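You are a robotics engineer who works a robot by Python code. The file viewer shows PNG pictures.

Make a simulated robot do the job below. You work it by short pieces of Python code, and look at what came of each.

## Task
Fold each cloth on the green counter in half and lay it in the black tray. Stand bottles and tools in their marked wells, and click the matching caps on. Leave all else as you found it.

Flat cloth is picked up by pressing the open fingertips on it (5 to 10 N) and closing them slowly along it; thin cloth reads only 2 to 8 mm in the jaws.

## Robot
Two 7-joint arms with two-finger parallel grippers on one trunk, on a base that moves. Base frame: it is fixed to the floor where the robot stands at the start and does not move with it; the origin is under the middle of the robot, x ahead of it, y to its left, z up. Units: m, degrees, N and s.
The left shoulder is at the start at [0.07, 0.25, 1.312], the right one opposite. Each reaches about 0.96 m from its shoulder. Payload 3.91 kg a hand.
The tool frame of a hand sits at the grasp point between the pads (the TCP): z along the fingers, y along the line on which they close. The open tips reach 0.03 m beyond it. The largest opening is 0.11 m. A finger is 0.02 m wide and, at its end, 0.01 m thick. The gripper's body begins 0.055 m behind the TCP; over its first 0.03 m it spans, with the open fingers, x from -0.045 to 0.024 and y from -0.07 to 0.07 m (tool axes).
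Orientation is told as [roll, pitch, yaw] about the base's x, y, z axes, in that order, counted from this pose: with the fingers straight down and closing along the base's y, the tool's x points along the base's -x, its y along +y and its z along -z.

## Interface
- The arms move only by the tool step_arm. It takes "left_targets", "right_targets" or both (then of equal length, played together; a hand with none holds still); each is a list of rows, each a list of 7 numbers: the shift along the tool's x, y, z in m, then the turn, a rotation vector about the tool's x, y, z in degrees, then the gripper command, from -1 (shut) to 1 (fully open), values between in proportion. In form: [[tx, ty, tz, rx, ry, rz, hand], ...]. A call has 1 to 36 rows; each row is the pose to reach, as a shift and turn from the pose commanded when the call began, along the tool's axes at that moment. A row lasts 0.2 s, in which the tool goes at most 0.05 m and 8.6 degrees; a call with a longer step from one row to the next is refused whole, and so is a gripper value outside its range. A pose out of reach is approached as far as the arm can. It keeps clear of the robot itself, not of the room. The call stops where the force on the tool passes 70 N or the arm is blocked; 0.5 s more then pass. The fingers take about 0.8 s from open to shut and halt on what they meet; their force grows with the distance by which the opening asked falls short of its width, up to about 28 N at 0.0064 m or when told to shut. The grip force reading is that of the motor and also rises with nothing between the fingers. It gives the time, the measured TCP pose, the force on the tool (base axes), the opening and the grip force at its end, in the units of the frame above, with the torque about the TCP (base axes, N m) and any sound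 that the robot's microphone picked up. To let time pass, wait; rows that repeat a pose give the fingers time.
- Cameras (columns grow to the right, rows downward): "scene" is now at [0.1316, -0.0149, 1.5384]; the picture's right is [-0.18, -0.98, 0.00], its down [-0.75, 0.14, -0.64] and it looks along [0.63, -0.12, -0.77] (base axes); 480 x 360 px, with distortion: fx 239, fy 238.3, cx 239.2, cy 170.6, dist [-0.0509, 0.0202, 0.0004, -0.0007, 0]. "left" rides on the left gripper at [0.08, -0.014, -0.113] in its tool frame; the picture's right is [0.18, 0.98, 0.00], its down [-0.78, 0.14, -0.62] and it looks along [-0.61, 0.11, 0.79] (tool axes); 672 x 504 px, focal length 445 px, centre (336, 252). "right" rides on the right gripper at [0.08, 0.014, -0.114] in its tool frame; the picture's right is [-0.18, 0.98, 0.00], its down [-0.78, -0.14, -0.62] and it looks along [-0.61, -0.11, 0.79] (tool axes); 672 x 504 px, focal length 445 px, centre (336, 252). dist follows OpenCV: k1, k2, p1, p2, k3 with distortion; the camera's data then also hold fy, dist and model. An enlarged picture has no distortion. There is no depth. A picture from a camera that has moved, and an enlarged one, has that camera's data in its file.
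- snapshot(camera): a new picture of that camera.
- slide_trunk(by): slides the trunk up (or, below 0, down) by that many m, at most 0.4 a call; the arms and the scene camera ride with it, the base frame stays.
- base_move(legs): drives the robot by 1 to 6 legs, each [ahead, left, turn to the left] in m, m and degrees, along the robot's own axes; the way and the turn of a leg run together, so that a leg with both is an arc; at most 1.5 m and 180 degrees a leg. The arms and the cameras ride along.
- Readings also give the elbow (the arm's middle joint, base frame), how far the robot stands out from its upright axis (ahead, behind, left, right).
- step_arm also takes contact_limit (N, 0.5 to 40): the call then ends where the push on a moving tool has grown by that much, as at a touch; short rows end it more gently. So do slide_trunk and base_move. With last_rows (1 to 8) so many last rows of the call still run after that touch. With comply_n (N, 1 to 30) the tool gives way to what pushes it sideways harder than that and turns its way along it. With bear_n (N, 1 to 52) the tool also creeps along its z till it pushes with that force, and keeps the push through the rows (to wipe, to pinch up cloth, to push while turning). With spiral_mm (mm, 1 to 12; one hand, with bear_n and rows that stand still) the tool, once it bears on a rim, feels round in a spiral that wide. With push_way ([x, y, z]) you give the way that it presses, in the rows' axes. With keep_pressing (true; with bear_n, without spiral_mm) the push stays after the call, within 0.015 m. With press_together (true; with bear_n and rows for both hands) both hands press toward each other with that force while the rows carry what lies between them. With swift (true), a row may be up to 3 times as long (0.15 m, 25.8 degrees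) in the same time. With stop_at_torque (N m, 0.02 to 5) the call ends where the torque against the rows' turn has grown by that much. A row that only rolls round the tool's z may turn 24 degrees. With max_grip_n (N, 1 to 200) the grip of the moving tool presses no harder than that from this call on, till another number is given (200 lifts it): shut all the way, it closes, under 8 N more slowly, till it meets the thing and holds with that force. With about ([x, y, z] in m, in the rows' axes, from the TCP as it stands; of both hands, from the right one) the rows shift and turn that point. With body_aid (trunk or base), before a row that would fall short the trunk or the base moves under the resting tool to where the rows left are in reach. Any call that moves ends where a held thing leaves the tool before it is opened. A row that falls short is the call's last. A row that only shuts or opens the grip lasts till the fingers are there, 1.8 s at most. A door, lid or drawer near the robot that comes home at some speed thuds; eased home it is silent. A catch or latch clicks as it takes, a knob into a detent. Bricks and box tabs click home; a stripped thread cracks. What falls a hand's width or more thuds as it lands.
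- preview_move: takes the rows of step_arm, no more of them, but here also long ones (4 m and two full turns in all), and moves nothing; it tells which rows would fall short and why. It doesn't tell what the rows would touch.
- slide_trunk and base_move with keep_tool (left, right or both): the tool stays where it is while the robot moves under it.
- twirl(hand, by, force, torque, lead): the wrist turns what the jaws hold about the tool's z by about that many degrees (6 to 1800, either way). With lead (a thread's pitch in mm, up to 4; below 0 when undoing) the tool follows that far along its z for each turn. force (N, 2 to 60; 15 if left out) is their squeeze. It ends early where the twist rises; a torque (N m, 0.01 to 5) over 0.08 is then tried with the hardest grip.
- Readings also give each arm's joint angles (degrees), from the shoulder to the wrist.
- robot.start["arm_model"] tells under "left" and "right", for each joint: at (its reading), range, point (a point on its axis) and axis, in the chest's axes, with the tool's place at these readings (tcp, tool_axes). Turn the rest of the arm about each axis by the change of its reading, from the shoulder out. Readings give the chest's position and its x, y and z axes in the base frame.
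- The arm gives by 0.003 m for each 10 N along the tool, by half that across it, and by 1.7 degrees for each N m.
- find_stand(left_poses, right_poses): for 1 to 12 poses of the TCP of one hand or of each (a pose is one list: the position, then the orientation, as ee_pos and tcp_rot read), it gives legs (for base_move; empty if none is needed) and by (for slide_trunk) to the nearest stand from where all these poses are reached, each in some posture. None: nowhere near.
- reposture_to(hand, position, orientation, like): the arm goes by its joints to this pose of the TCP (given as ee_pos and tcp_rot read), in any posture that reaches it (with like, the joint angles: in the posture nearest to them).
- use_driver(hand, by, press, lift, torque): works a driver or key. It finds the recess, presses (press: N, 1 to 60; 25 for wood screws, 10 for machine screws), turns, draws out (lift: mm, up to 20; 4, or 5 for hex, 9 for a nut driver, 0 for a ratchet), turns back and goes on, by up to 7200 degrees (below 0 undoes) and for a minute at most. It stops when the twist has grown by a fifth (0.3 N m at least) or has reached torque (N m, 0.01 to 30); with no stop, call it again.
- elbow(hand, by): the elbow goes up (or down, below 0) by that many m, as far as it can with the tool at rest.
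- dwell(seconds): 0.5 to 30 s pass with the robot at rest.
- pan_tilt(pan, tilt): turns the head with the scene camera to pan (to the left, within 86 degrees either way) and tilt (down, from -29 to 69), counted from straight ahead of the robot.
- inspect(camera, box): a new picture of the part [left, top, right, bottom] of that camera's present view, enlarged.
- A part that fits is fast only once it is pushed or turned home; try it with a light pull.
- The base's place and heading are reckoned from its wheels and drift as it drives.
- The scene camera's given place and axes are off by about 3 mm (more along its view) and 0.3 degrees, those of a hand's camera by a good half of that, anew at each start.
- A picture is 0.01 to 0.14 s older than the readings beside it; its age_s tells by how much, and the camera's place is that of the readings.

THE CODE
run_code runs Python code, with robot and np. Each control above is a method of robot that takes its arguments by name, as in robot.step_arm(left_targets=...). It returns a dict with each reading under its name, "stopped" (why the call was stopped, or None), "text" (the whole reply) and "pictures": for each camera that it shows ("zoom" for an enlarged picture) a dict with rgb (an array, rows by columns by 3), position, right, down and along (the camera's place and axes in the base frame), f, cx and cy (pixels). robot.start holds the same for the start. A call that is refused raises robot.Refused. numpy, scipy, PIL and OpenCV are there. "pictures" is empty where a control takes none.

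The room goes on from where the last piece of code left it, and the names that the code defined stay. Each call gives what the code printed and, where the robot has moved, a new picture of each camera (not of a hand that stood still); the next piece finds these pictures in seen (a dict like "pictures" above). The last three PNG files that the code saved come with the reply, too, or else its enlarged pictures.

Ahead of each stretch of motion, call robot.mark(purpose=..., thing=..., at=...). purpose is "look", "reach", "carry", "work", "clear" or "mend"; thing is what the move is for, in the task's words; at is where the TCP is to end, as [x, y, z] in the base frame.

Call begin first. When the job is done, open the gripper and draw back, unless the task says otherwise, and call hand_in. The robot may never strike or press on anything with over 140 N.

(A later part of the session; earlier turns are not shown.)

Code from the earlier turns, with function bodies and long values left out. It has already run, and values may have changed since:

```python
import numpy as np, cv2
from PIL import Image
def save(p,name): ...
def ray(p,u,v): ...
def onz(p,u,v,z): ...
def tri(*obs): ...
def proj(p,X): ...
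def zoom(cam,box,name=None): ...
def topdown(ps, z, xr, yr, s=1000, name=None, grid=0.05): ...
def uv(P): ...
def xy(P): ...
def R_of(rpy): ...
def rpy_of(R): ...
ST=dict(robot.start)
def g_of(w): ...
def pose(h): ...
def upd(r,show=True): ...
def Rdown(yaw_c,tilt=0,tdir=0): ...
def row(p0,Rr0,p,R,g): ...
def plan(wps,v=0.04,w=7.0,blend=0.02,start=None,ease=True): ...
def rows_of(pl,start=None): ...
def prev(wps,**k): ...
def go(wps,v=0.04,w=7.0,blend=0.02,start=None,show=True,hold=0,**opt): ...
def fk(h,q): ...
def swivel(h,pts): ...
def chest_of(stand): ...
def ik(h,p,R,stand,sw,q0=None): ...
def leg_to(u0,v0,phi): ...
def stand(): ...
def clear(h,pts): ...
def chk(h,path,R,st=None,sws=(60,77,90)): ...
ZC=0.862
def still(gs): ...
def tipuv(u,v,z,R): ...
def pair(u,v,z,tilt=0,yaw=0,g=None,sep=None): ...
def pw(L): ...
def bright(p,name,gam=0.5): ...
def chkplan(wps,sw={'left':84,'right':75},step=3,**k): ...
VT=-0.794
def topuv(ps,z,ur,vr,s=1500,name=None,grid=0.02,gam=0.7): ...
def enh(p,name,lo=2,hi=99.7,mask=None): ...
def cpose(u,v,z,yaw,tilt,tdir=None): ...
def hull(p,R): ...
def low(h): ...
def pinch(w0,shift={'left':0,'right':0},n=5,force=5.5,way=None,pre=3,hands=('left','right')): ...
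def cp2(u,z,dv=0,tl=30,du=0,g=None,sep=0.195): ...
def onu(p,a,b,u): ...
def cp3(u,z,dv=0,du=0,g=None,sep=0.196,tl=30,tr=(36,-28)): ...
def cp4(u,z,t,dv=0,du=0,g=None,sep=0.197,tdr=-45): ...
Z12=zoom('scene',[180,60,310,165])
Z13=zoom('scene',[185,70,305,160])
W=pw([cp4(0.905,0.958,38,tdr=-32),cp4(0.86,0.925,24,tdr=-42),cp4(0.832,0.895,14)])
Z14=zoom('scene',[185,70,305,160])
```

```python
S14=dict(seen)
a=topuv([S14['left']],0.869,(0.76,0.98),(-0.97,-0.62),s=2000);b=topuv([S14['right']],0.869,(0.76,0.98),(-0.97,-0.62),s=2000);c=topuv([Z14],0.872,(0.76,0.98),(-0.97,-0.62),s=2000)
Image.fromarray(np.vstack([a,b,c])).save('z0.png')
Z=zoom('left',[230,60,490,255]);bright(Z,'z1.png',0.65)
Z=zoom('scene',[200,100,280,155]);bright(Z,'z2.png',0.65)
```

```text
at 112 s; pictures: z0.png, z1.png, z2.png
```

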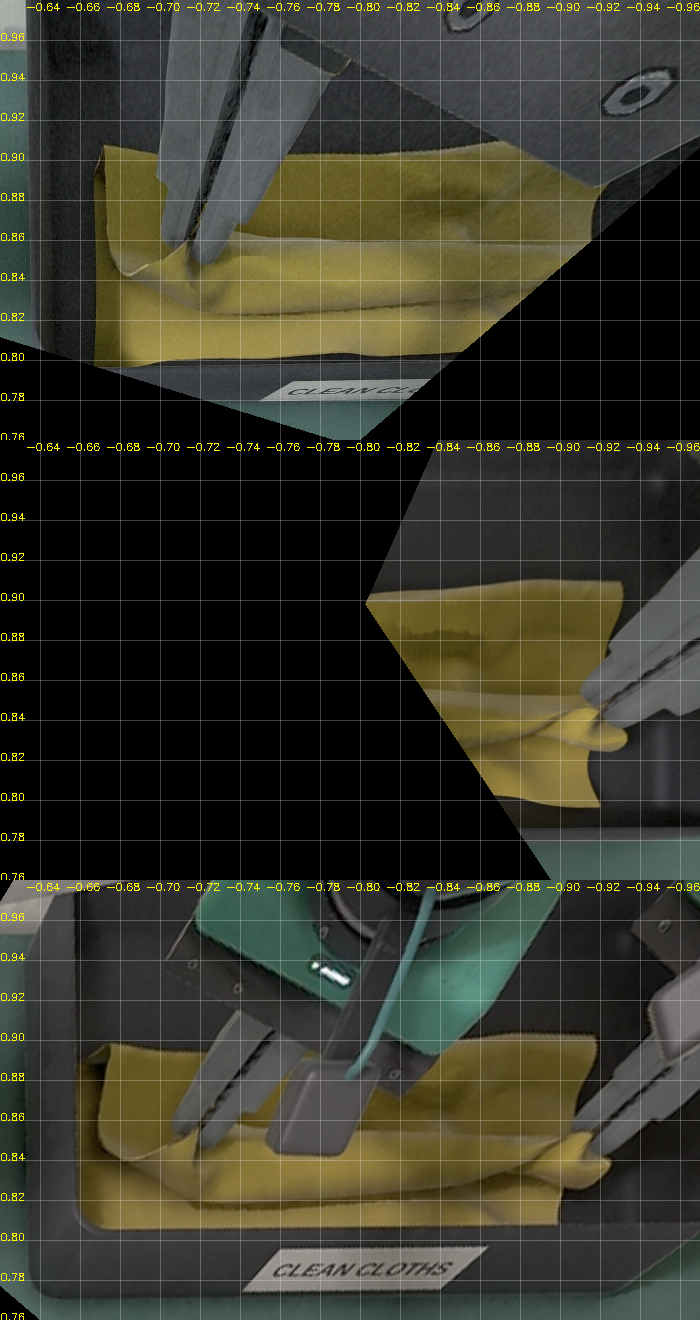

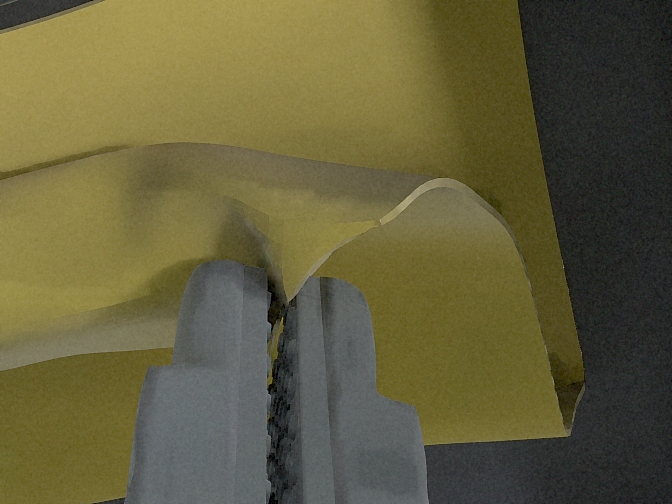

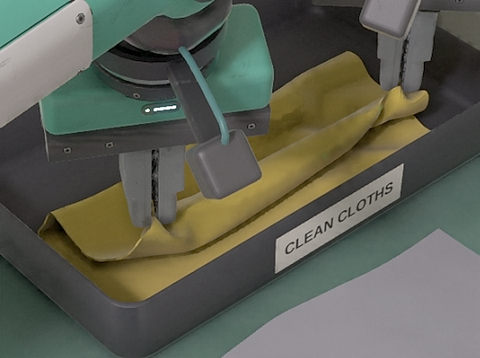

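```python
W=pw([cp4(0.87,0.945,26,tdr=-40),cp4(0.925,0.982,42,tdr=-30),cp4(0.944,0.975,48,tdr=-28),cp4(0.944,0.948,48,tdr=-28)])
r=go(W,v=0.012,w=5,blend=0.005)
Z15=zoom('scene',[185,70,305,160]);bright(Z15,'z1.png',0.7)
```

```text
t 115.3 stopped: None
  left p [ 1.052  -0.4921  0.9735] uv [ 0.9291 -0.6968] rot [-0.2, -47.9, -16.2] F [0.5, 0.3, -0.3] w 0.0022 gf 8.4 elb_uv [ 0.7633 -0.2575  1.0919] q [73.5, 5.4, -77.1, 65.2, 27.4, -69.4, 66.1]
  right p [ 1.0924 -0.6872  0.9743] uv [ 0.9288 -0.8961] rot [18.0, -45.1, -40.7] F [1.8, -0.1, 0.7] w 0.0019 gf 28.1 elb_uv [ 0.4304 -0.8164  1.138 ] q [80.1, 22.1, -85.0, 53.3, -128.9, 45.6, -119.7]
   ["left joints allow a turn about the tool's z of: [260.0, -140.0]", "right joints allow a turn about the tool's z of: [320.0, -60.0]", 'stops so far: 1']
at 116 s; pictures: scene, right, left, z1.png
```

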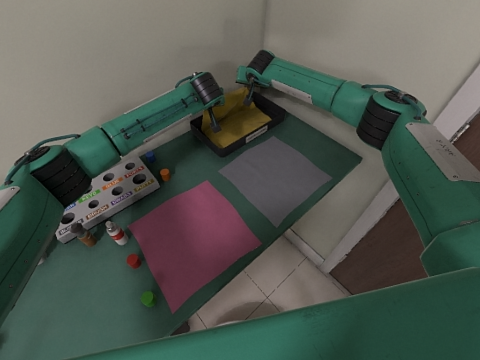

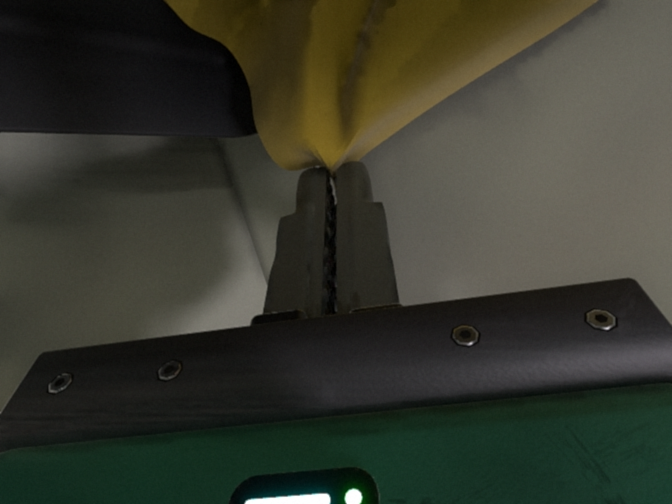

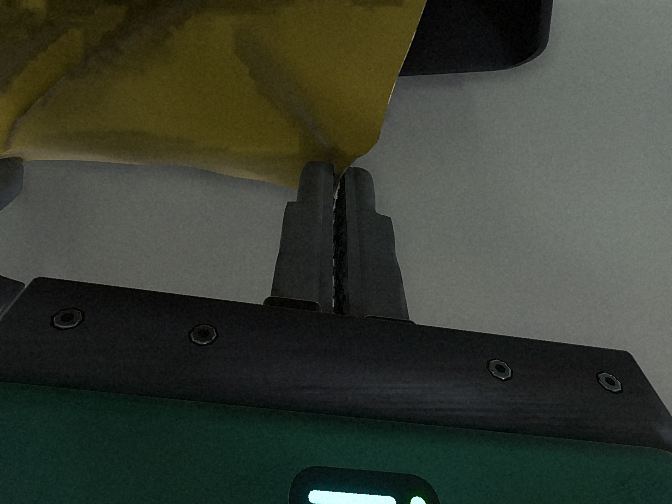

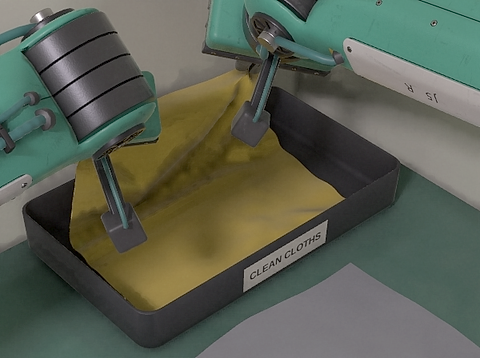

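```python
W=pw([cp4(0.915,0.932,40,tdr=-32),cp4(0.875,0.906,28,tdr=-40),cp4(0.846,0.893,18)])
r=go(W,v=0.01,w=4,blend=0.005)
S16=dict(left=robot.snapshot(camera='left')['pictures']['left'],right=robot.snapshot(camera='right')['pictures']['right'])
Z16=zoom('scene',[200,100,280,155]);bright(Z16,'z1.png',0.65)
a=topuv([S16['left']],0.869,(0.76,0.98),(-0.97,-0.62),s=2000);b=topuv([S16['right']],0.869,(0.76,0.98),(-0.97,-0.62),s=2000)
Image.fromarray(np.vstack([a,b])).save('z0.png')
```

```text
t 118.7 stopped: None
  left p [ 0.9705 -0.5163  0.9241] uv [ 0.8444 -0.7039] rot [0.1, -17.7, -16.4] F [0.6, 0.1, -0.1] w 0.0022 gf 8.5 elb_uv [ 0.7306 -0.3078  1.0861] q [72.3, -3.2, -71.4, 54.9, 49.4, -84.8, 55.7]
  right p [ 1.0105 -0.7089  0.9232] uv [ 0.8442 -0.9006] rot [0.1, -18.1, -33.4] F [0.7, 0.5, -0.1] w 0.0019 gf 28.1 elb_uv [ 0.4312 -0.8164  1.1423] q [80.9, 22.1, -85.6, 48.9, -109.8, 71.7, -135.1]
   ["left joints allow a turn about the tool's z of: [230.0, -130.0]", "right joints allow a turn about the tool's z of: [320.0, -30.0]", 'stops so far: 1']
at 119 s; pictures: scene, right, left, z1.png, z0.png
```

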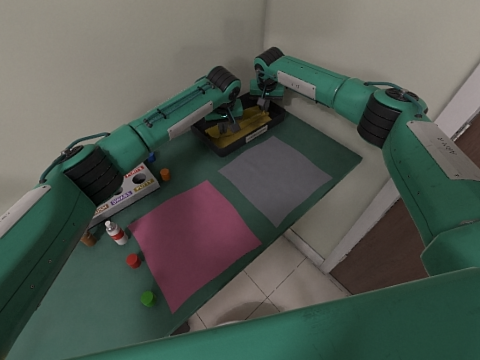

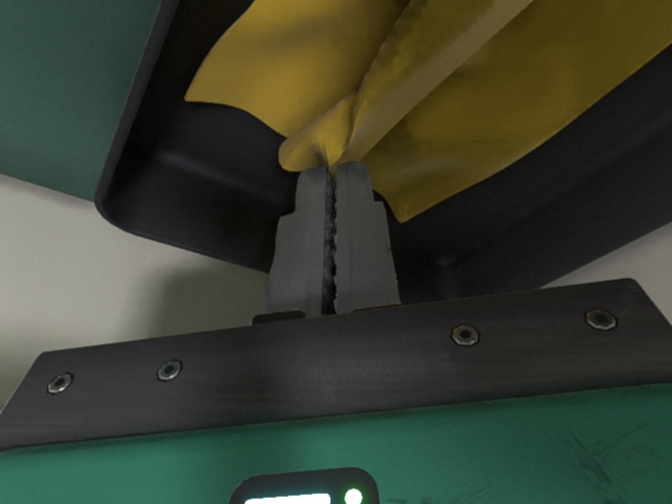

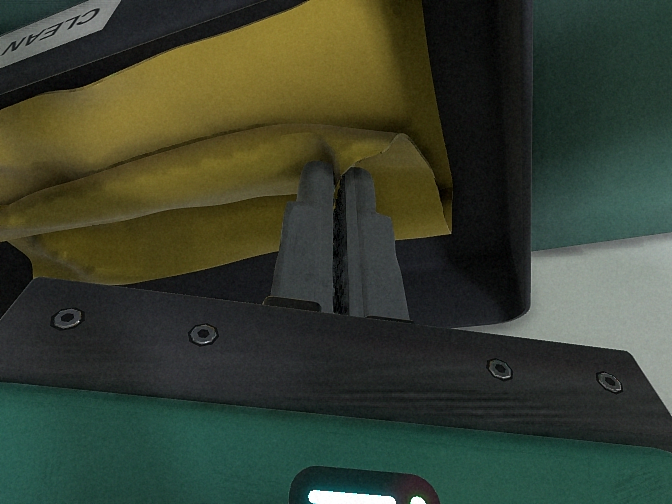

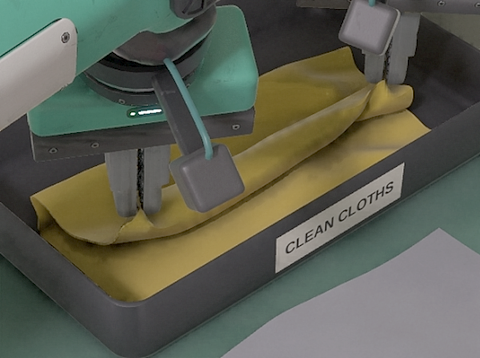

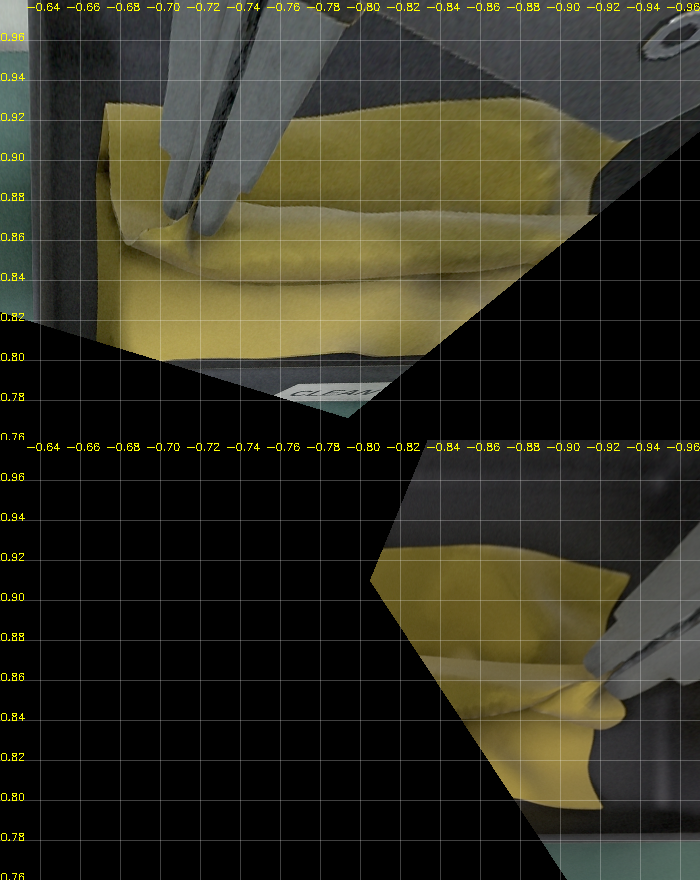

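```python
W=pw([cp4(0.820,0.899,22,sep=0.199)])
r=go(W,v=0.008,w=4,blend=0.003)
S16=dict(left=robot.snapshot(camera='left')['pictures']['left'],right=robot.snapshot(camera='right')['pictures']['right'])
Z16=zoom('scene',[200,100,280,155]);bright(Z16,'z1.png',0.65)
a=topuv([S16['left']],0.869,(0.76,0.98),(-0.97,-0.62),s=2000);b=topuv([S16['right']],0.869,(0.76,0.98),(-0.97,-0.62),s=2000)
Image.fromarray(np.vstack([a,b])).save('z0.png')
```

```text
t 120.4 stopped: None
  left p [ 0.9425 -0.5198  0.9298] uv [ 0.8163 -0.7016] rot [-0.2, -22.0, -15.9] F [0.6, 0.3, 0.0] w 0.0022 gf 8.5 elb_uv [ 0.7374 -0.295   1.08  ] q [71.6, -1.1, -74.0, 64.0, 46.6, -85.4, 63.0]
  right p [ 0.9842 -0.7134  0.9298] uv [ 0.8175 -0.8996] rot [0.3, -21.7, -33.4] F [1.4, 0.6, 0.6] w 0.0019 gf 28.1 elb_uv [ 0.3934 -0.8453  1.144 ] q [80.8, 28.8, -86.7, 61.5, -113.5, 70.7, -128.3]
   ["left joints allow a turn about the tool's z of: [240.0, -130.0]", "right joints allow a turn about the tool's z of: [320.0, -40.0]", 'stops so far: 1']
at 120 s; pictures: scene, right, left, z1.png, z0.png
```

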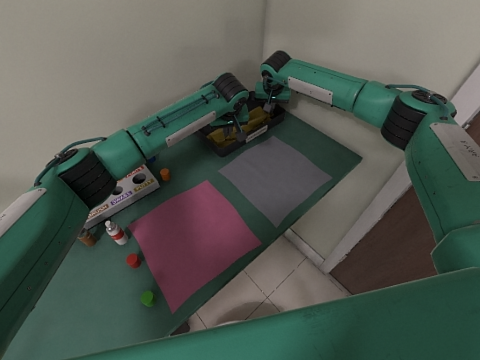

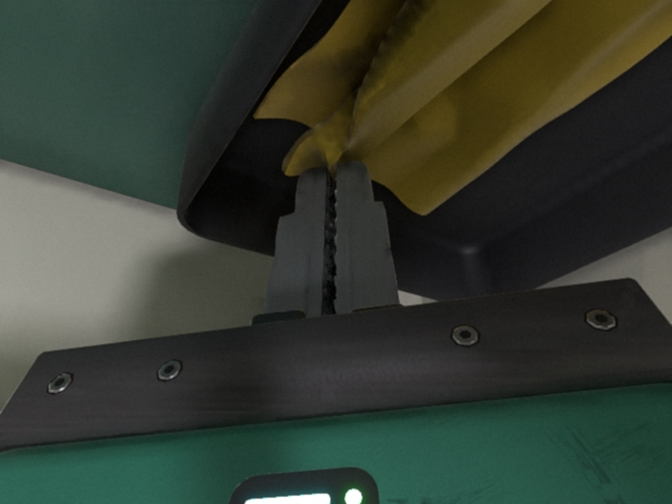

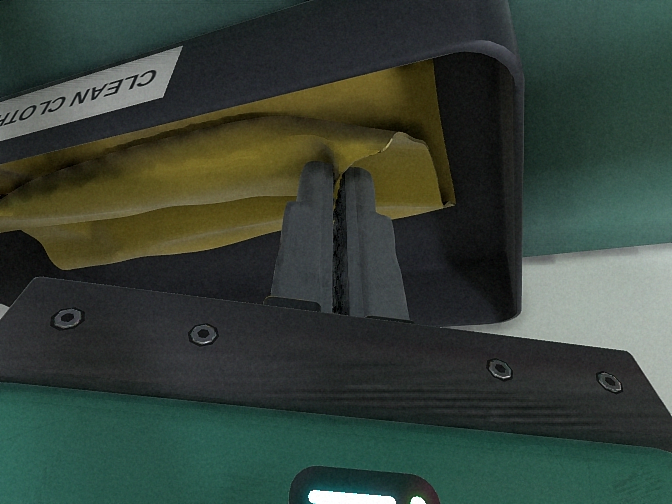

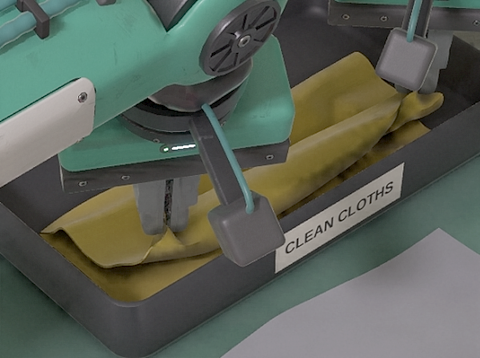

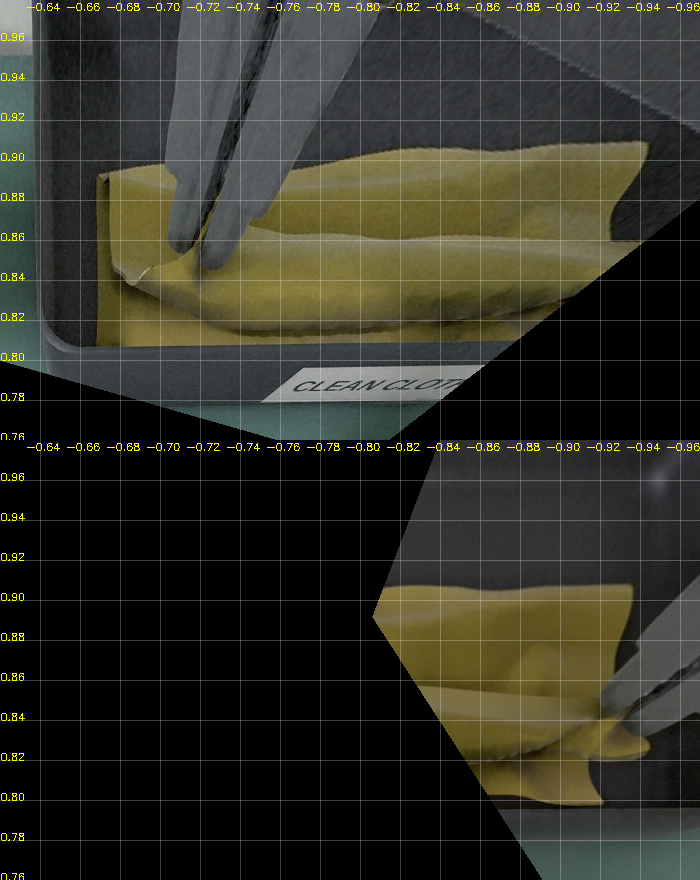

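```python
W=pw([cp4(0.86,0.97,28,tdr=-40),cp4(0.915,1.07,42,tdr=-30),cp4(0.936,1.118,48,tdr=-28)])
r=go(W,v=0.018,w=5,blend=0.01,hold=4)
Z17=zoom('scene',[175,35,315,165]);bright(Z17,'z0.png',0.7)
```

```text
t 124.5 stopped: None
  left p [ 1.0431 -0.4938  1.1445] uv [ 0.9201 -0.6967] rot [0.2, -48.1, -16.4] F [0.3, 0.7, -0.6] w 0.0022 gf 7.9 elb_uv [ 0.7747 -0.268   1.182 ] q [86.4, 4.8, -71.7, 67.8, 37.3, -81.0, 60.2]
  right p [ 1.0828 -0.6866  1.1442] uv [ 0.9195 -0.8935] rot [17.6, -45.6, -40.4] F [1.6, 0.0, 0.6] w 0.0019 gf 27.4 elb_uv [ 0.4236 -0.8281  1.2189] q [92.4, 24.2, -81.7, 58.0, -121.1, 58.6, -125.3]
   ["left joints allow a turn about the tool's z of: [250.0, -140.0]", "right joints allow a turn about the tool's z of: [320.0, -50.0]", 'stops so far: 1']
at 125 s; pictures: scene, right, left, z0.png
```

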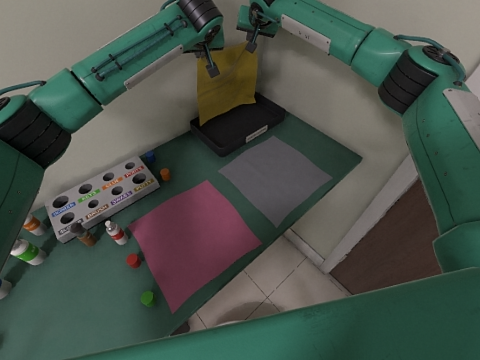

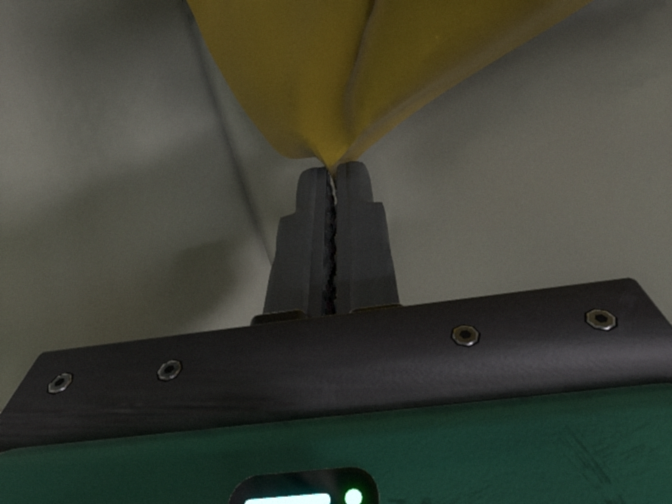

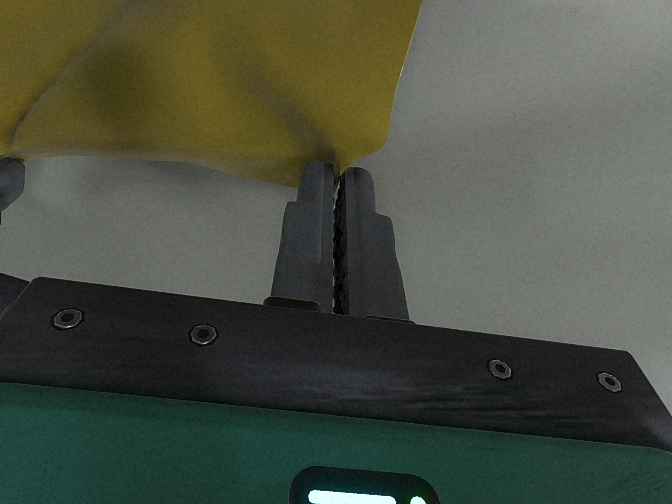

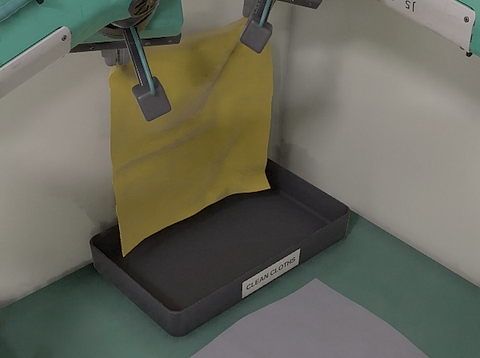

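```python
for z in(0.885,0.895,0.905,0.915): print(z,[uv(onz(Z17,a,b,z))[:2] for a,b in((124,257),(145,237),(190,216),(228,194),(271,188))])
print(low('left'),low('right'))
Z=zoom('scene',[190,80,270,140]);bright(Z,'z0.png',0.55)
```

```text
0.885 [array([ 0.9205, -0.6665]), array([ 0.9362, -0.7113]), array([ 0.9333, -0.7855]), array([ 0.9384, -0.8589]), array([ 0.9094, -0.9159])]
0.895 [array([ 0.9098, -0.6606]), array([ 0.9252, -0.7045]), array([ 0.9224, -0.7773]), array([ 0.9275, -0.8495]), array([ 0.899 , -0.9053])]
0.905 [array([ 0.8992, -0.6546]), array([ 0.9143, -0.6977]), array([ 0.9115, -0.7692]), array([ 0.9165, -0.84  ]), array([ 0.8885, -0.8948])]
0.915 [array([ 0.8885, -0.6487]), array([ 0.9033, -0.691 ]), array([ 0.9006, -0.7611]), array([ 0.9055, -0.8305]), array([ 0.878 , -0.8842])]
[ 0.9351 -0.7046  1.1185] [ 0.9358 -0.8997  1.1185]
at 126 s; pictures: z0.png
```

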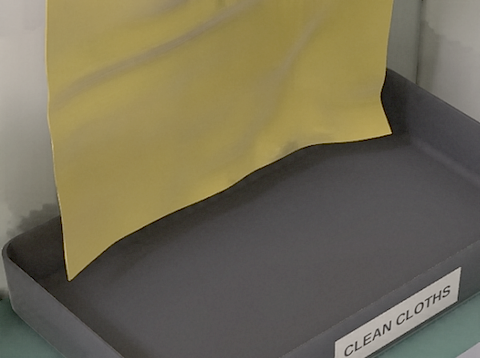

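```python
W=pw([cp4(0.949,1.102,49,tdr=-28),cp4(0.947,1.091,49,tdr=-28),cp4(0.922,1.076,47,tdr=-28),cp4(0.888,1.046,44,tdr=-28),cp4(0.852,1.003,41,tdr=-28),cp4(0.824,0.966,39,tdr=-28)])
print(hull(*W['left'][0][:2]),hull(*W['right'][0][:2]));chkplan(W,v=0.009,blend=0.003,step=4)
r=go(W,v=0.009,w=4,blend=0.003)
Z18=zoom('scene',[185,80,305,170]);bright(Z18,'z0.png',0.65)
```

```text
umax 0.957 vmin -0.754 zmin 1.146 | cam zmin 1.111 umax 0.852 umax 0.959 vmin -0.955 zmin 1.130 | cam zmin 1.106 umax 0.866
left max err 0 lamp 0.239 wall 
right max err 0 lamp 0.743 wall [0.083, 0.082, 0.072, 0.059, 0.05, 0.042, 0.038, 0.038]
t 131.8 stopped: None
  left p [ 0.9389 -0.517   0.9939] uv [ 0.8133 -0.6981] rot [0.3, -39.3, -16.4] F [0.2, 0.3, 0.0] w 0.0022 gf 8.4 elb_uv [ 0.7559 -0.2744  1.0981] q [74.4, 2.8, -76.9, 77.5, 34.2, -86.0, 71.8]
  right p [ 0.9778 -0.7122  0.9941] uv [ 0.8115 -0.8971] rot [13.4, -36.8, -37.5] F [1.4, 0.4, 0.8] w 0.0019 gf 27.5 elb_uv [ 0.334  -0.8799  1.1528] q [81.1, 38.8, -83.8, 78.5, -123.3, 59.3, -118.0]
   ["left joints allow a turn about the tool's z of: [260.0, -130.0]", "right joints allow a turn about the tool's z of: [320.0, -60.0]", 'stops so far: 1']
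at 132 s; pictures: scene, right, left, z0.png
```

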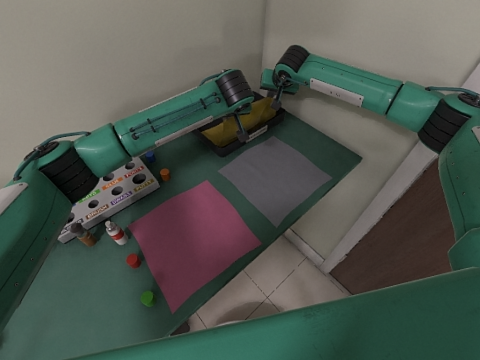

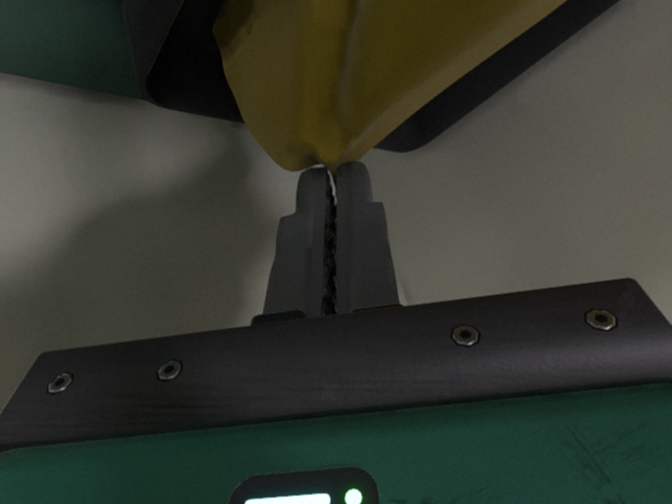

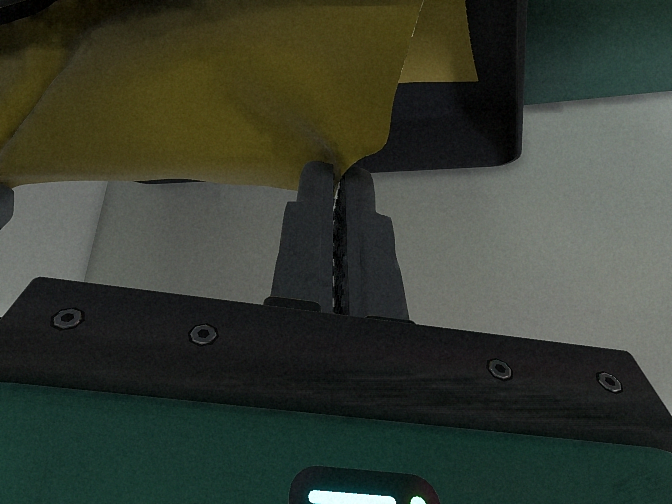

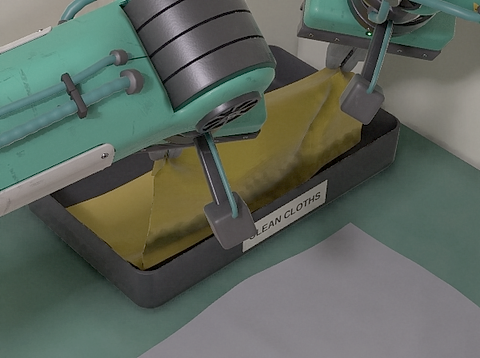

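```python
S18=dict(seen)
print('bot L',uv(onz(S18['left'],478,81,0.8676)),uv(onz(S18['left'],400,84,0.8676)),'scene',uv(onz(Z18,65,209,0.868)),uv(onz(Z18,150,172,0.868)),'bend',uv(onz(Z18,143,268,0.872)))
```

```text
bot L [ 0.9265 -0.6654  0.8676] [ 0.9207 -0.7103  0.8676] scene [ 0.9227 -0.6591  0.868 ] [ 0.9144 -0.7492  0.868 ] bend [ 0.814  -0.6643  0.872 ]
at 132 s; pictures: none, as the robot has not moved
```

```python
W=pw([cp4(0.848,0.953,37,dv=0.003,tdr=-30),cp4(0.893,0.902,32,dv=0.009,du=-0.004,tdr=-38,sep=0.195),cp4(0.910,0.877,30,dv=0.011,du=-0.005,sep=0.194)])
print(hull(*W['left'][-1][:2]),hull(*W['right'][-1][:2]))
r=go(W,v=0.009,w=4,blend=0.003)
S19=dict(left=robot.snapshot(camera='left')['pictures']['left'],right=robot.snapshot(camera='right')['pictures']['right'])
Z19=zoom('scene',[190,90,290,165]);bright(Z19,'z1.png',0.65)
a=topuv([S19['left']],0.869,(0.76,0.98),(-0.97,-0.62),s=2000);b=topuv([S19['right']],0.869,(0.76,0.98),(-0.97,-0.62),s=2000)
Image.fromarray(np.vstack([a,b])).save('z0.png')
```

```text
umax 0.944 vmin -0.760 zmin 0.943 | cam zmin 0.937 umax 0.829 umax 0.966 vmin -0.942 zmin 0.943 | cam zmin 0.937 umax 0.861
t 135.6 stopped: None
  left p [ 1.0223 -0.4933  0.9064] uv [ 0.8998 -0.6919] rot [0.0, -30.0, -16.2] F [0.2, 0.6, -0.5] w 0.0022 gf 8.5 elb_uv [ 0.7456 -0.2794  1.0752] q [71.1, 1.5, -75.2, 57.1, 41.2, -74.1, 58.0]
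  right p [ 1.0683 -0.6803  0.9066] uv [ 0.9066 -0.8844] rot [0.0, -30.4, -33.1] F [1.1, 0.3, 0.8] w 0.0019 gf 27.9 elb_uv [ 0.4694 -0.7754  1.1289] q [79.3, 13.9, -87.5, 40.6, -119.9, 60.5, -130.2]
   ["left joints allow a turn about the tool's z of: [240.0, -140.0]", "right joints allow a turn about the tool's z of: [320.0, -40.0]", 'stops so far: 1']
at 136 s; pictures: scene, right, left, z1.png, z0.png
```

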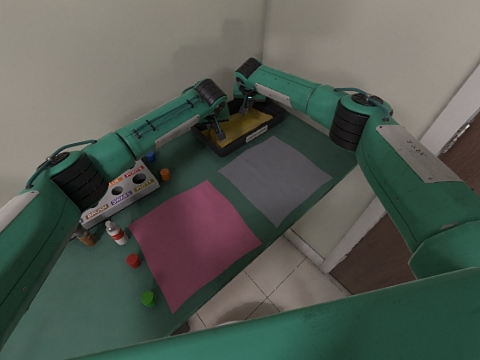

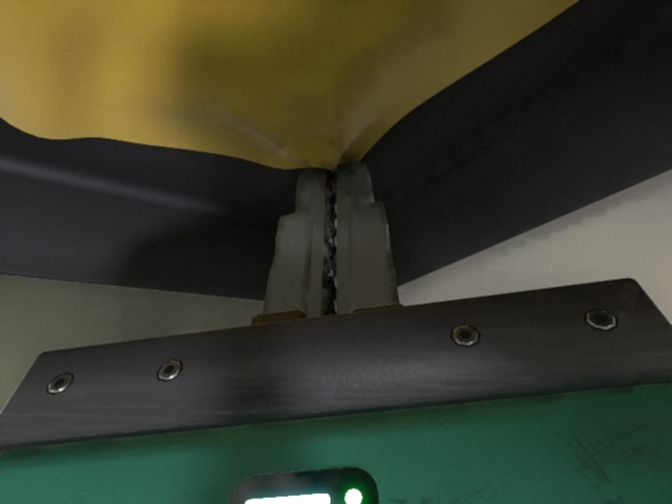

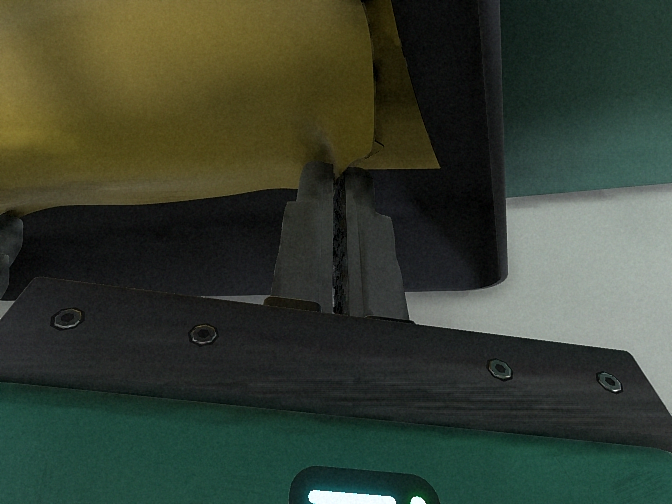

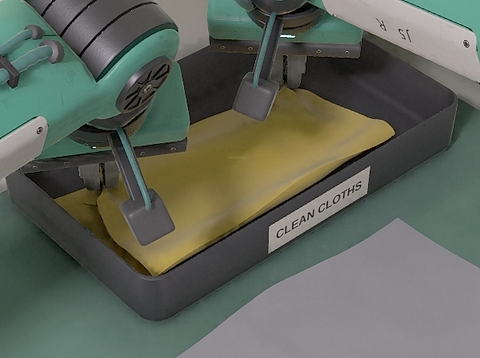

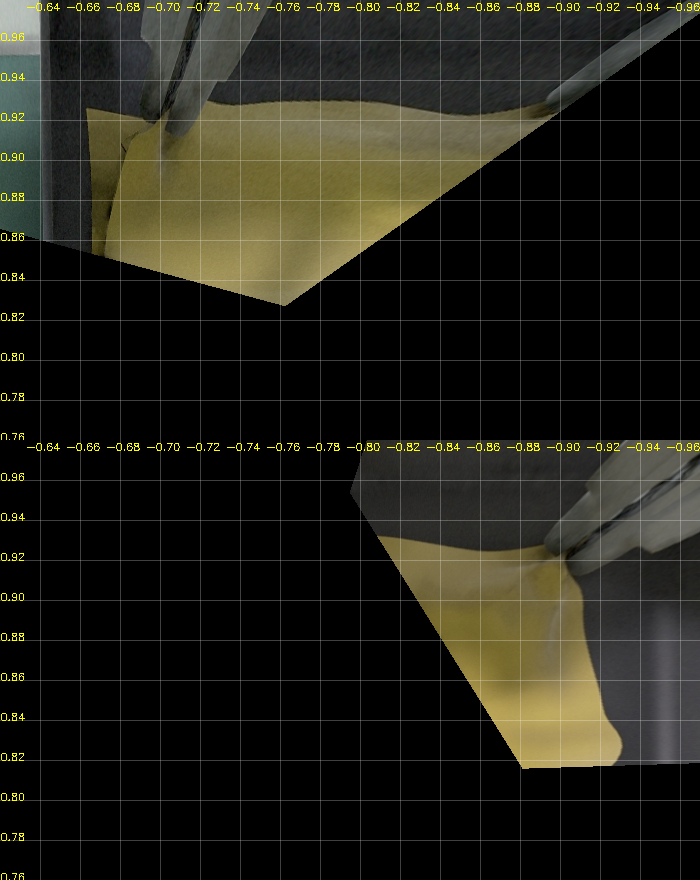

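```python
robot.mark(purpose='clear',thing='yellow cloth',at=list(cp4(0.86,0.98,20)[0][0]))
g=g_of(0.024)
pl,Rl=pose('left');pr,Rr=pose('right')
W={'left':[(pl+0.008*Rl[:,1],Rl,g),(pl+0.008*Rl[:,1]+np.array([0,0,0.003]),Rl,g)],'right':[(pr-0.003*Rr[:,1],Rr,g),(pr-0.003*Rr[:,1]+np.array([0,0,0.003]),Rr,g)]}
r=go(W,v=0.003,blend=0,show=False,hold=1)
a,b=cp4(0.885,0.92,27,dv=0.011,g=g)
W=pw([(a,b),pair(0.82,VT,0.985,8,g=g_of(0.034),sep=0.21)])
r=go(W,v=0.02,w=7,blend=0.008)
S20=dict(left=robot.snapshot(camera='left')['pictures']['left'],right=robot.snapshot(camera='right')['pictures']['right'])
Z20=zoom('scene',[190,90,290,165]);bright(Z20,'z1.png',0.65)
a=topuv([S20['left']],0.869,(0.76,0.98),(-0.97,-0.62),s=2000);b=topuv([S20['right']],0.869,(0.76,0.98),(-0.97,-0.62),s=2000);c=topuv([Z20],0.871,(0.76,0.98),(-0.97,-0.62),s=2000)
Image.fromarray(np.vstack([a,b,c])).save('z0.png')
```

```text
t 140.4 stopped: None
  left p [ 0.9395 -0.5071  1.0146] uv [ 0.8159 -0.6885] rot [8.0, 0.0, -78.1] F [0.5, 0.8, 0.1] w 0.0333 gf 0.1 elb_uv [ 0.7403 -0.3191  1.16  ] q [83.5, -3.9, -75.8, 54.3, 67.8, -97.1, -4.9]
  right p [ 0.9819 -0.7134  1.0153] uv [ 0.8153 -0.8991] rot [7.8, -0.1, -78.3] F [1.0, 0.2, 0.1] w 0.0342 gf 0.1 elb_uv [ 0.4214 -0.8288  1.1739] q [85.1, 24.3, -75.8, 48.0, -100.8, 88.0, -97.1]
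   ["left joints allow a turn about the tool's z of: [160.0, -200.0]", "right joints allow a turn about the tool's z of: [270.0, -70.0]", 'stops so far: 1']
at 140 s; pictures: scene, right, left, z1.png, z0.png
```

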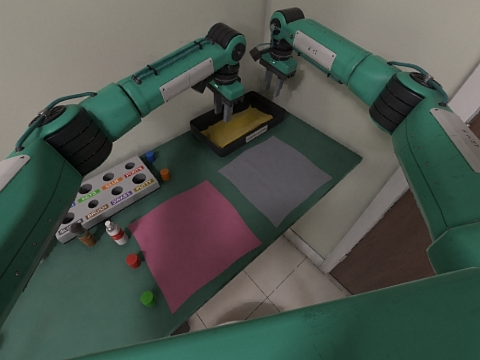

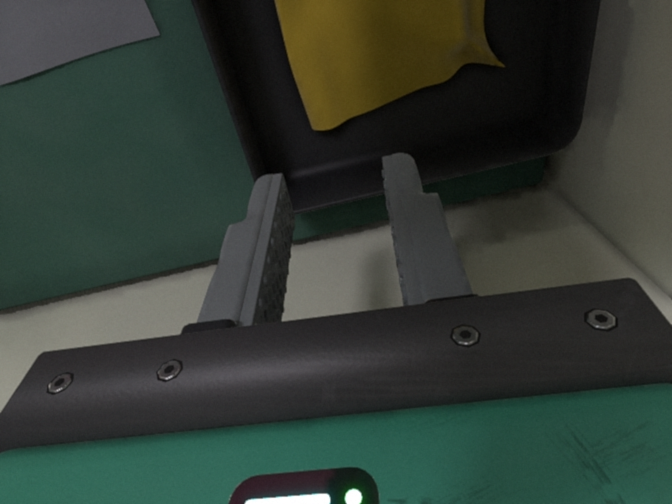

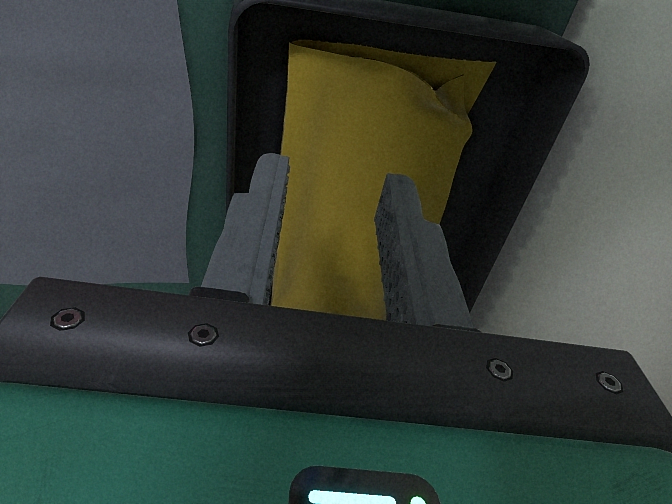

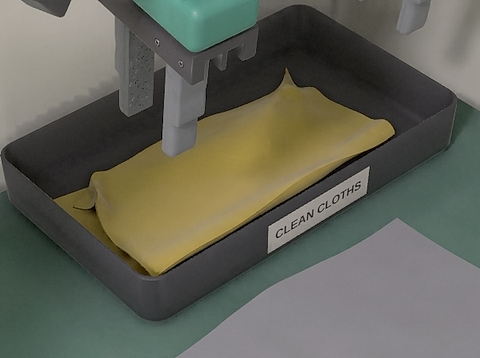

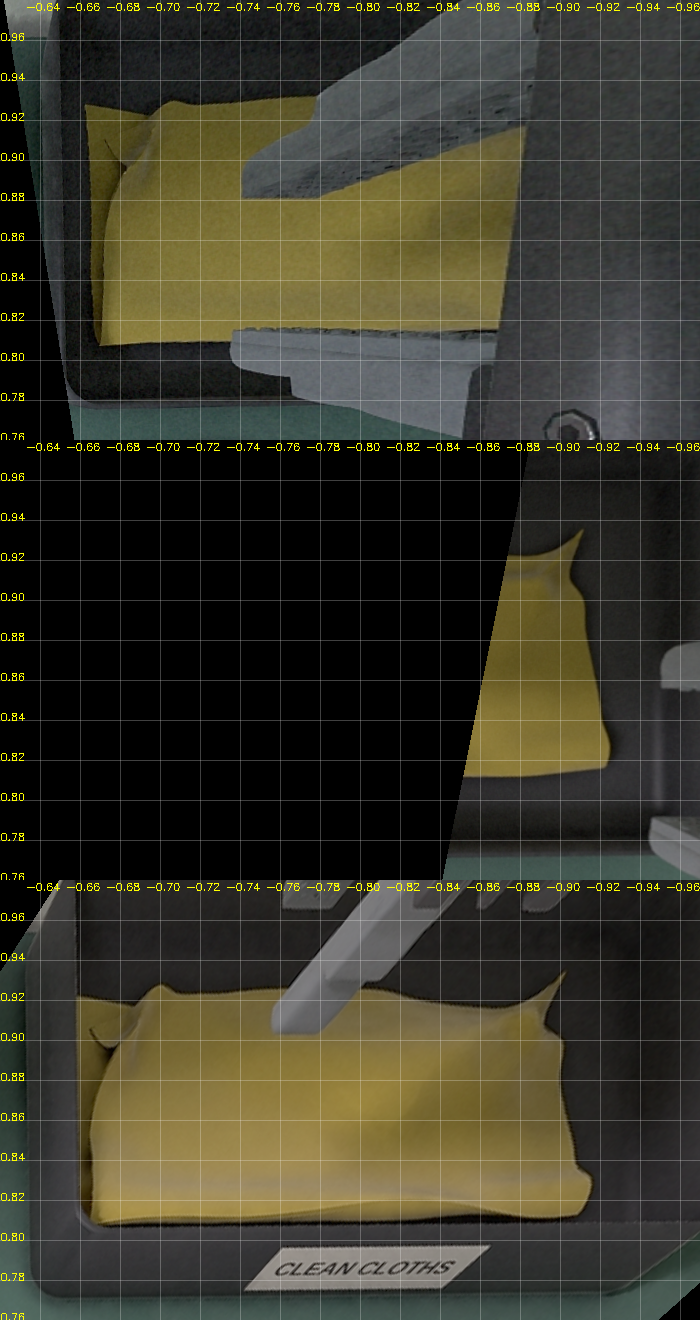

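```python
robot.mark(purpose='reach',thing='pink cloth',at=list(xy([0.623,-0.323,0.892])))
r=upd(robot.slide_trunk(by=0.11,keep_tool='both'),False);print(r['stopped'],stand())
g=g_of(0.032)
W=pw([pair(0.71,-0.60,1.0,3,-1,g=g,sep=0.22),pair(0.625,-0.45,0.965,0,-2.4,g=g,sep=0.226),pair(0.618,-0.436,0.905,0,-2.4,g=g,sep=0.226)])
chkplan(W,v=0.035,blend=0.025);r=prev(W,v=0.035,blend=0.025)
if 'every row is in reach' in r['text']:
    r=go(W,v=0.035,blend=0.025)
    S21=dict(left=robot.snapshot(camera='left')['pictures']['left'],right=robot.snapshot(camera='right')['pictures']['right'])
    Z21=zoom('scene',[190,110,290,185]);bright(Z21,'z1.png',0.65)
    a=topuv([S21['left']],ZC,(0.47,0.78),(-0.60,-0.26),s=2000);b=topuv([S21['right']],ZC,(0.47,0.78),(-0.60,-0.26),s=2000)
    Image.fromarray(np.hstack([a,b])).save('z0.png')
```

```text
None (np.float64(0.2356), np.float64(-0.2672), np.float64(-29.9), 1.3086)
left max err 0 lamp 0.08 wall 
right max err 0 lamp 0.637 wall [0.014, 0.069, 0.057, 0.058, 0.071, 0.086, 0.086]
17 rows: every row is in reach
t 147.2 stopped: None
  left p [ 0.6756 -0.1892  0.9347] uv [ 0.6226 -0.3234] rot [0.0, -0.2, -80.7] F [0.2, 0.3, 0.1] w 0.0333 gf 0.1 elb_uv [0.7605 0.0217 1.128 ] q [52.9, 43.3, -84.8, 130.3, 56.0, -91.3, 22.6]
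  right p [ 0.7117 -0.4128  0.9345] uv [ 0.6122 -0.5496] rot [0.3, 0.1, -80.4] F [0.5, 0.2, 0.4] w 0.0312 gf 0.0 elb_uv [ 0.3656 -0.8272  1.147 ] q [63.0, 28.6, -87.7, 110.2, -116.3, 87.9, -36.0]
   ["left joints allow a turn about the tool's z of: [220.0, -170.0]", "right joints allow a turn about the tool's z of: [230.0, -140.0]", 'stops so far: 1']
at 147 s; pictures: scene, right, left, z1.png, z0.png
```

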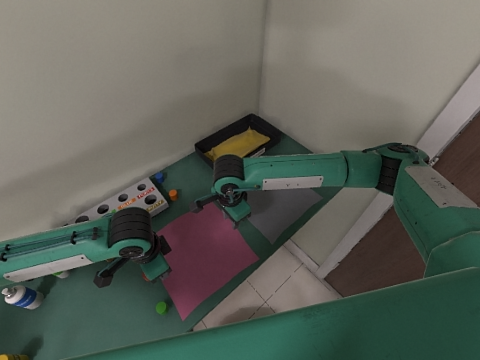

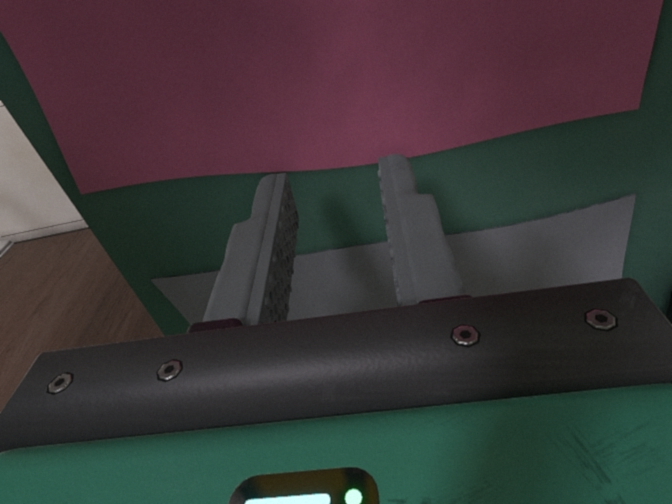

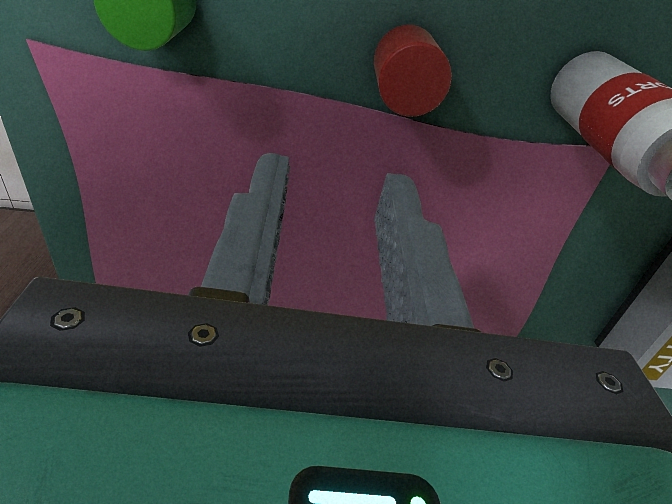

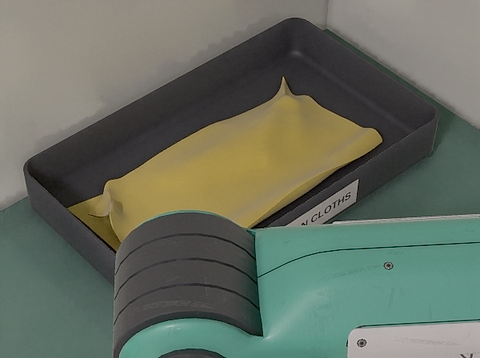

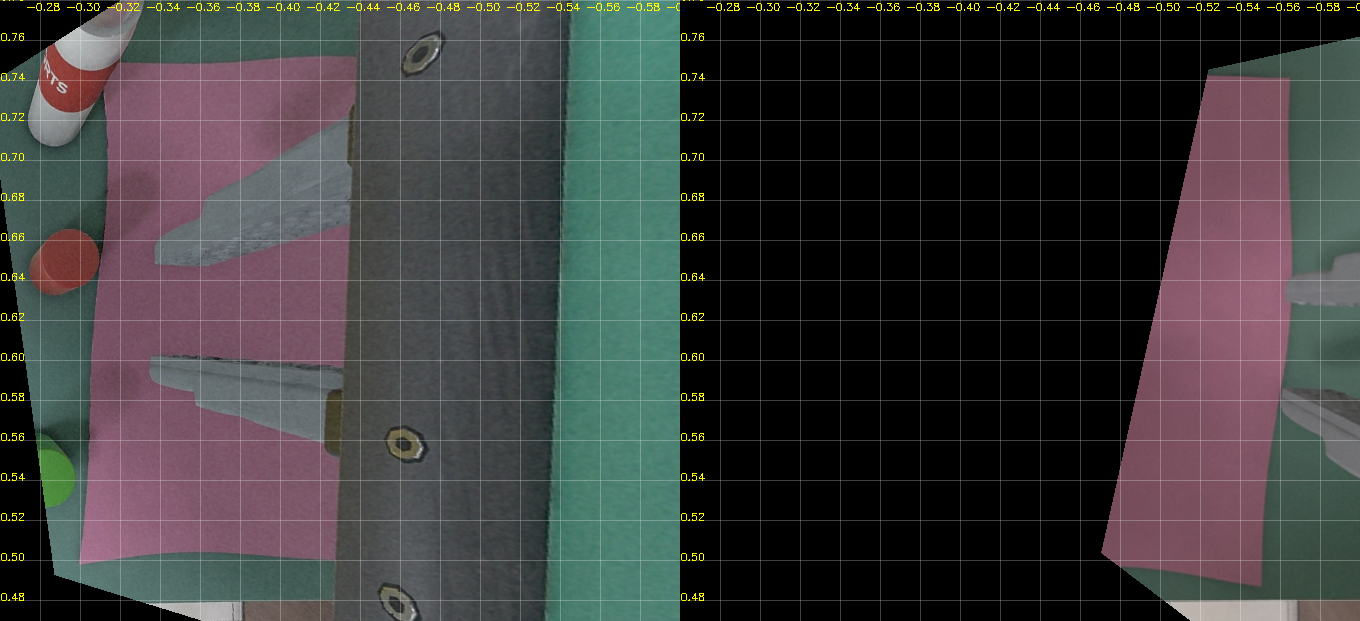

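```python
Rk=Rdown(-92.4)
W={'left':[(xy([0.6265,-0.322,0.899]),Rk,None)],'right':[(xy([0.617,-0.549,0.901]),Rk,None)]}
r=go(W,v=0.018,blend=0.005,show=False)
W={'left':[(xy([0.6265,-0.322,0.886]),Rk,None)],'right':[(xy([0.617,-0.549,0.888]),Rk,None)]}
r=go(W,v=0.003,blend=0,contact_limit=3)
robot.mark(purpose='work',thing='pink cloth',at=ST['left_ee_pos'])
r=pinch(0.032,{'left':[0.0015,0,0],'right':[-0.0015,0,0]},n=7,force=5.5)
```

```text
t 149.9 stopped: stopped in row 5 (right hand): the force on the tool changed by as much as was asked; the commanded pose now lies on the row's line, as far along as the tool got
  left p [ 0.6788 -0.1869  0.8906] uv [ 0.6262 -0.3218] rot [0.0, -0.2, -80.7] F [0.2, 0.8, -0.1] w 0.0294 gf 0.1 elb_uv [0.7504 0.0269 1.113 ] q [49.5, 43.2, -87.0, 125.9, 51.3, -87.0, 20.2]
  right p [ 0.7159 -0.4103  0.8936] uv [ 0.6169 -0.548 ] rot [-0.1, -0.1, -80.6] F [0.7, 0.3, 0.5] w 0.0312 gf 0.1 elb_uv [ 0.3654 -0.818   1.1299] q [60.3, 27.2, -89.7, 105.9, -119.3, 84.7, -37.3]
   ["left joints allow a turn about the tool's z of: [220.0, -180.0]", "right joints allow a turn about the tool's z of: [240.0, -140.0]", 'stops so far: 1', "stopped in row 5 (right hand): the force on the tool changed by as much as was asked; the commanded pose now lies on the row's line, as far along as the tool got"]
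t 157.4 stopped: None
  left p [ 0.6795 -0.1867  0.8902] uv [ 0.627  -0.3217] rot [-0.2, -0.1, -80.6] F [2.1, -1.2, 5.4] w 0.0025 gf 12.5 elb_uv [0.7504 0.0269 1.113 ] q [49.4, 43.2, -86.8, 125.6, 51.6, -86.9, 19.9]
  right p [ 0.7167 -0.411   0.8931] uv [ 0.6175 -0.5489] rot [0.0, -0.2, -80.5] F [0.8, 0.7, 6.2] w 0.0001 gf 0.4 elb_uv [ 0.3654 -0.818   1.1299] q [60.3, 27.2, -89.8, 105.6, -119.3, 84.6, -37.6]
   ["left joints allow a turn about the tool's z of: [220.0, -190.0]", "right joints allow a turn about the tool's z of: [240.0, -140.0]", 'stops so far: 1']
at 157 s; pictures: scene, right, left
```

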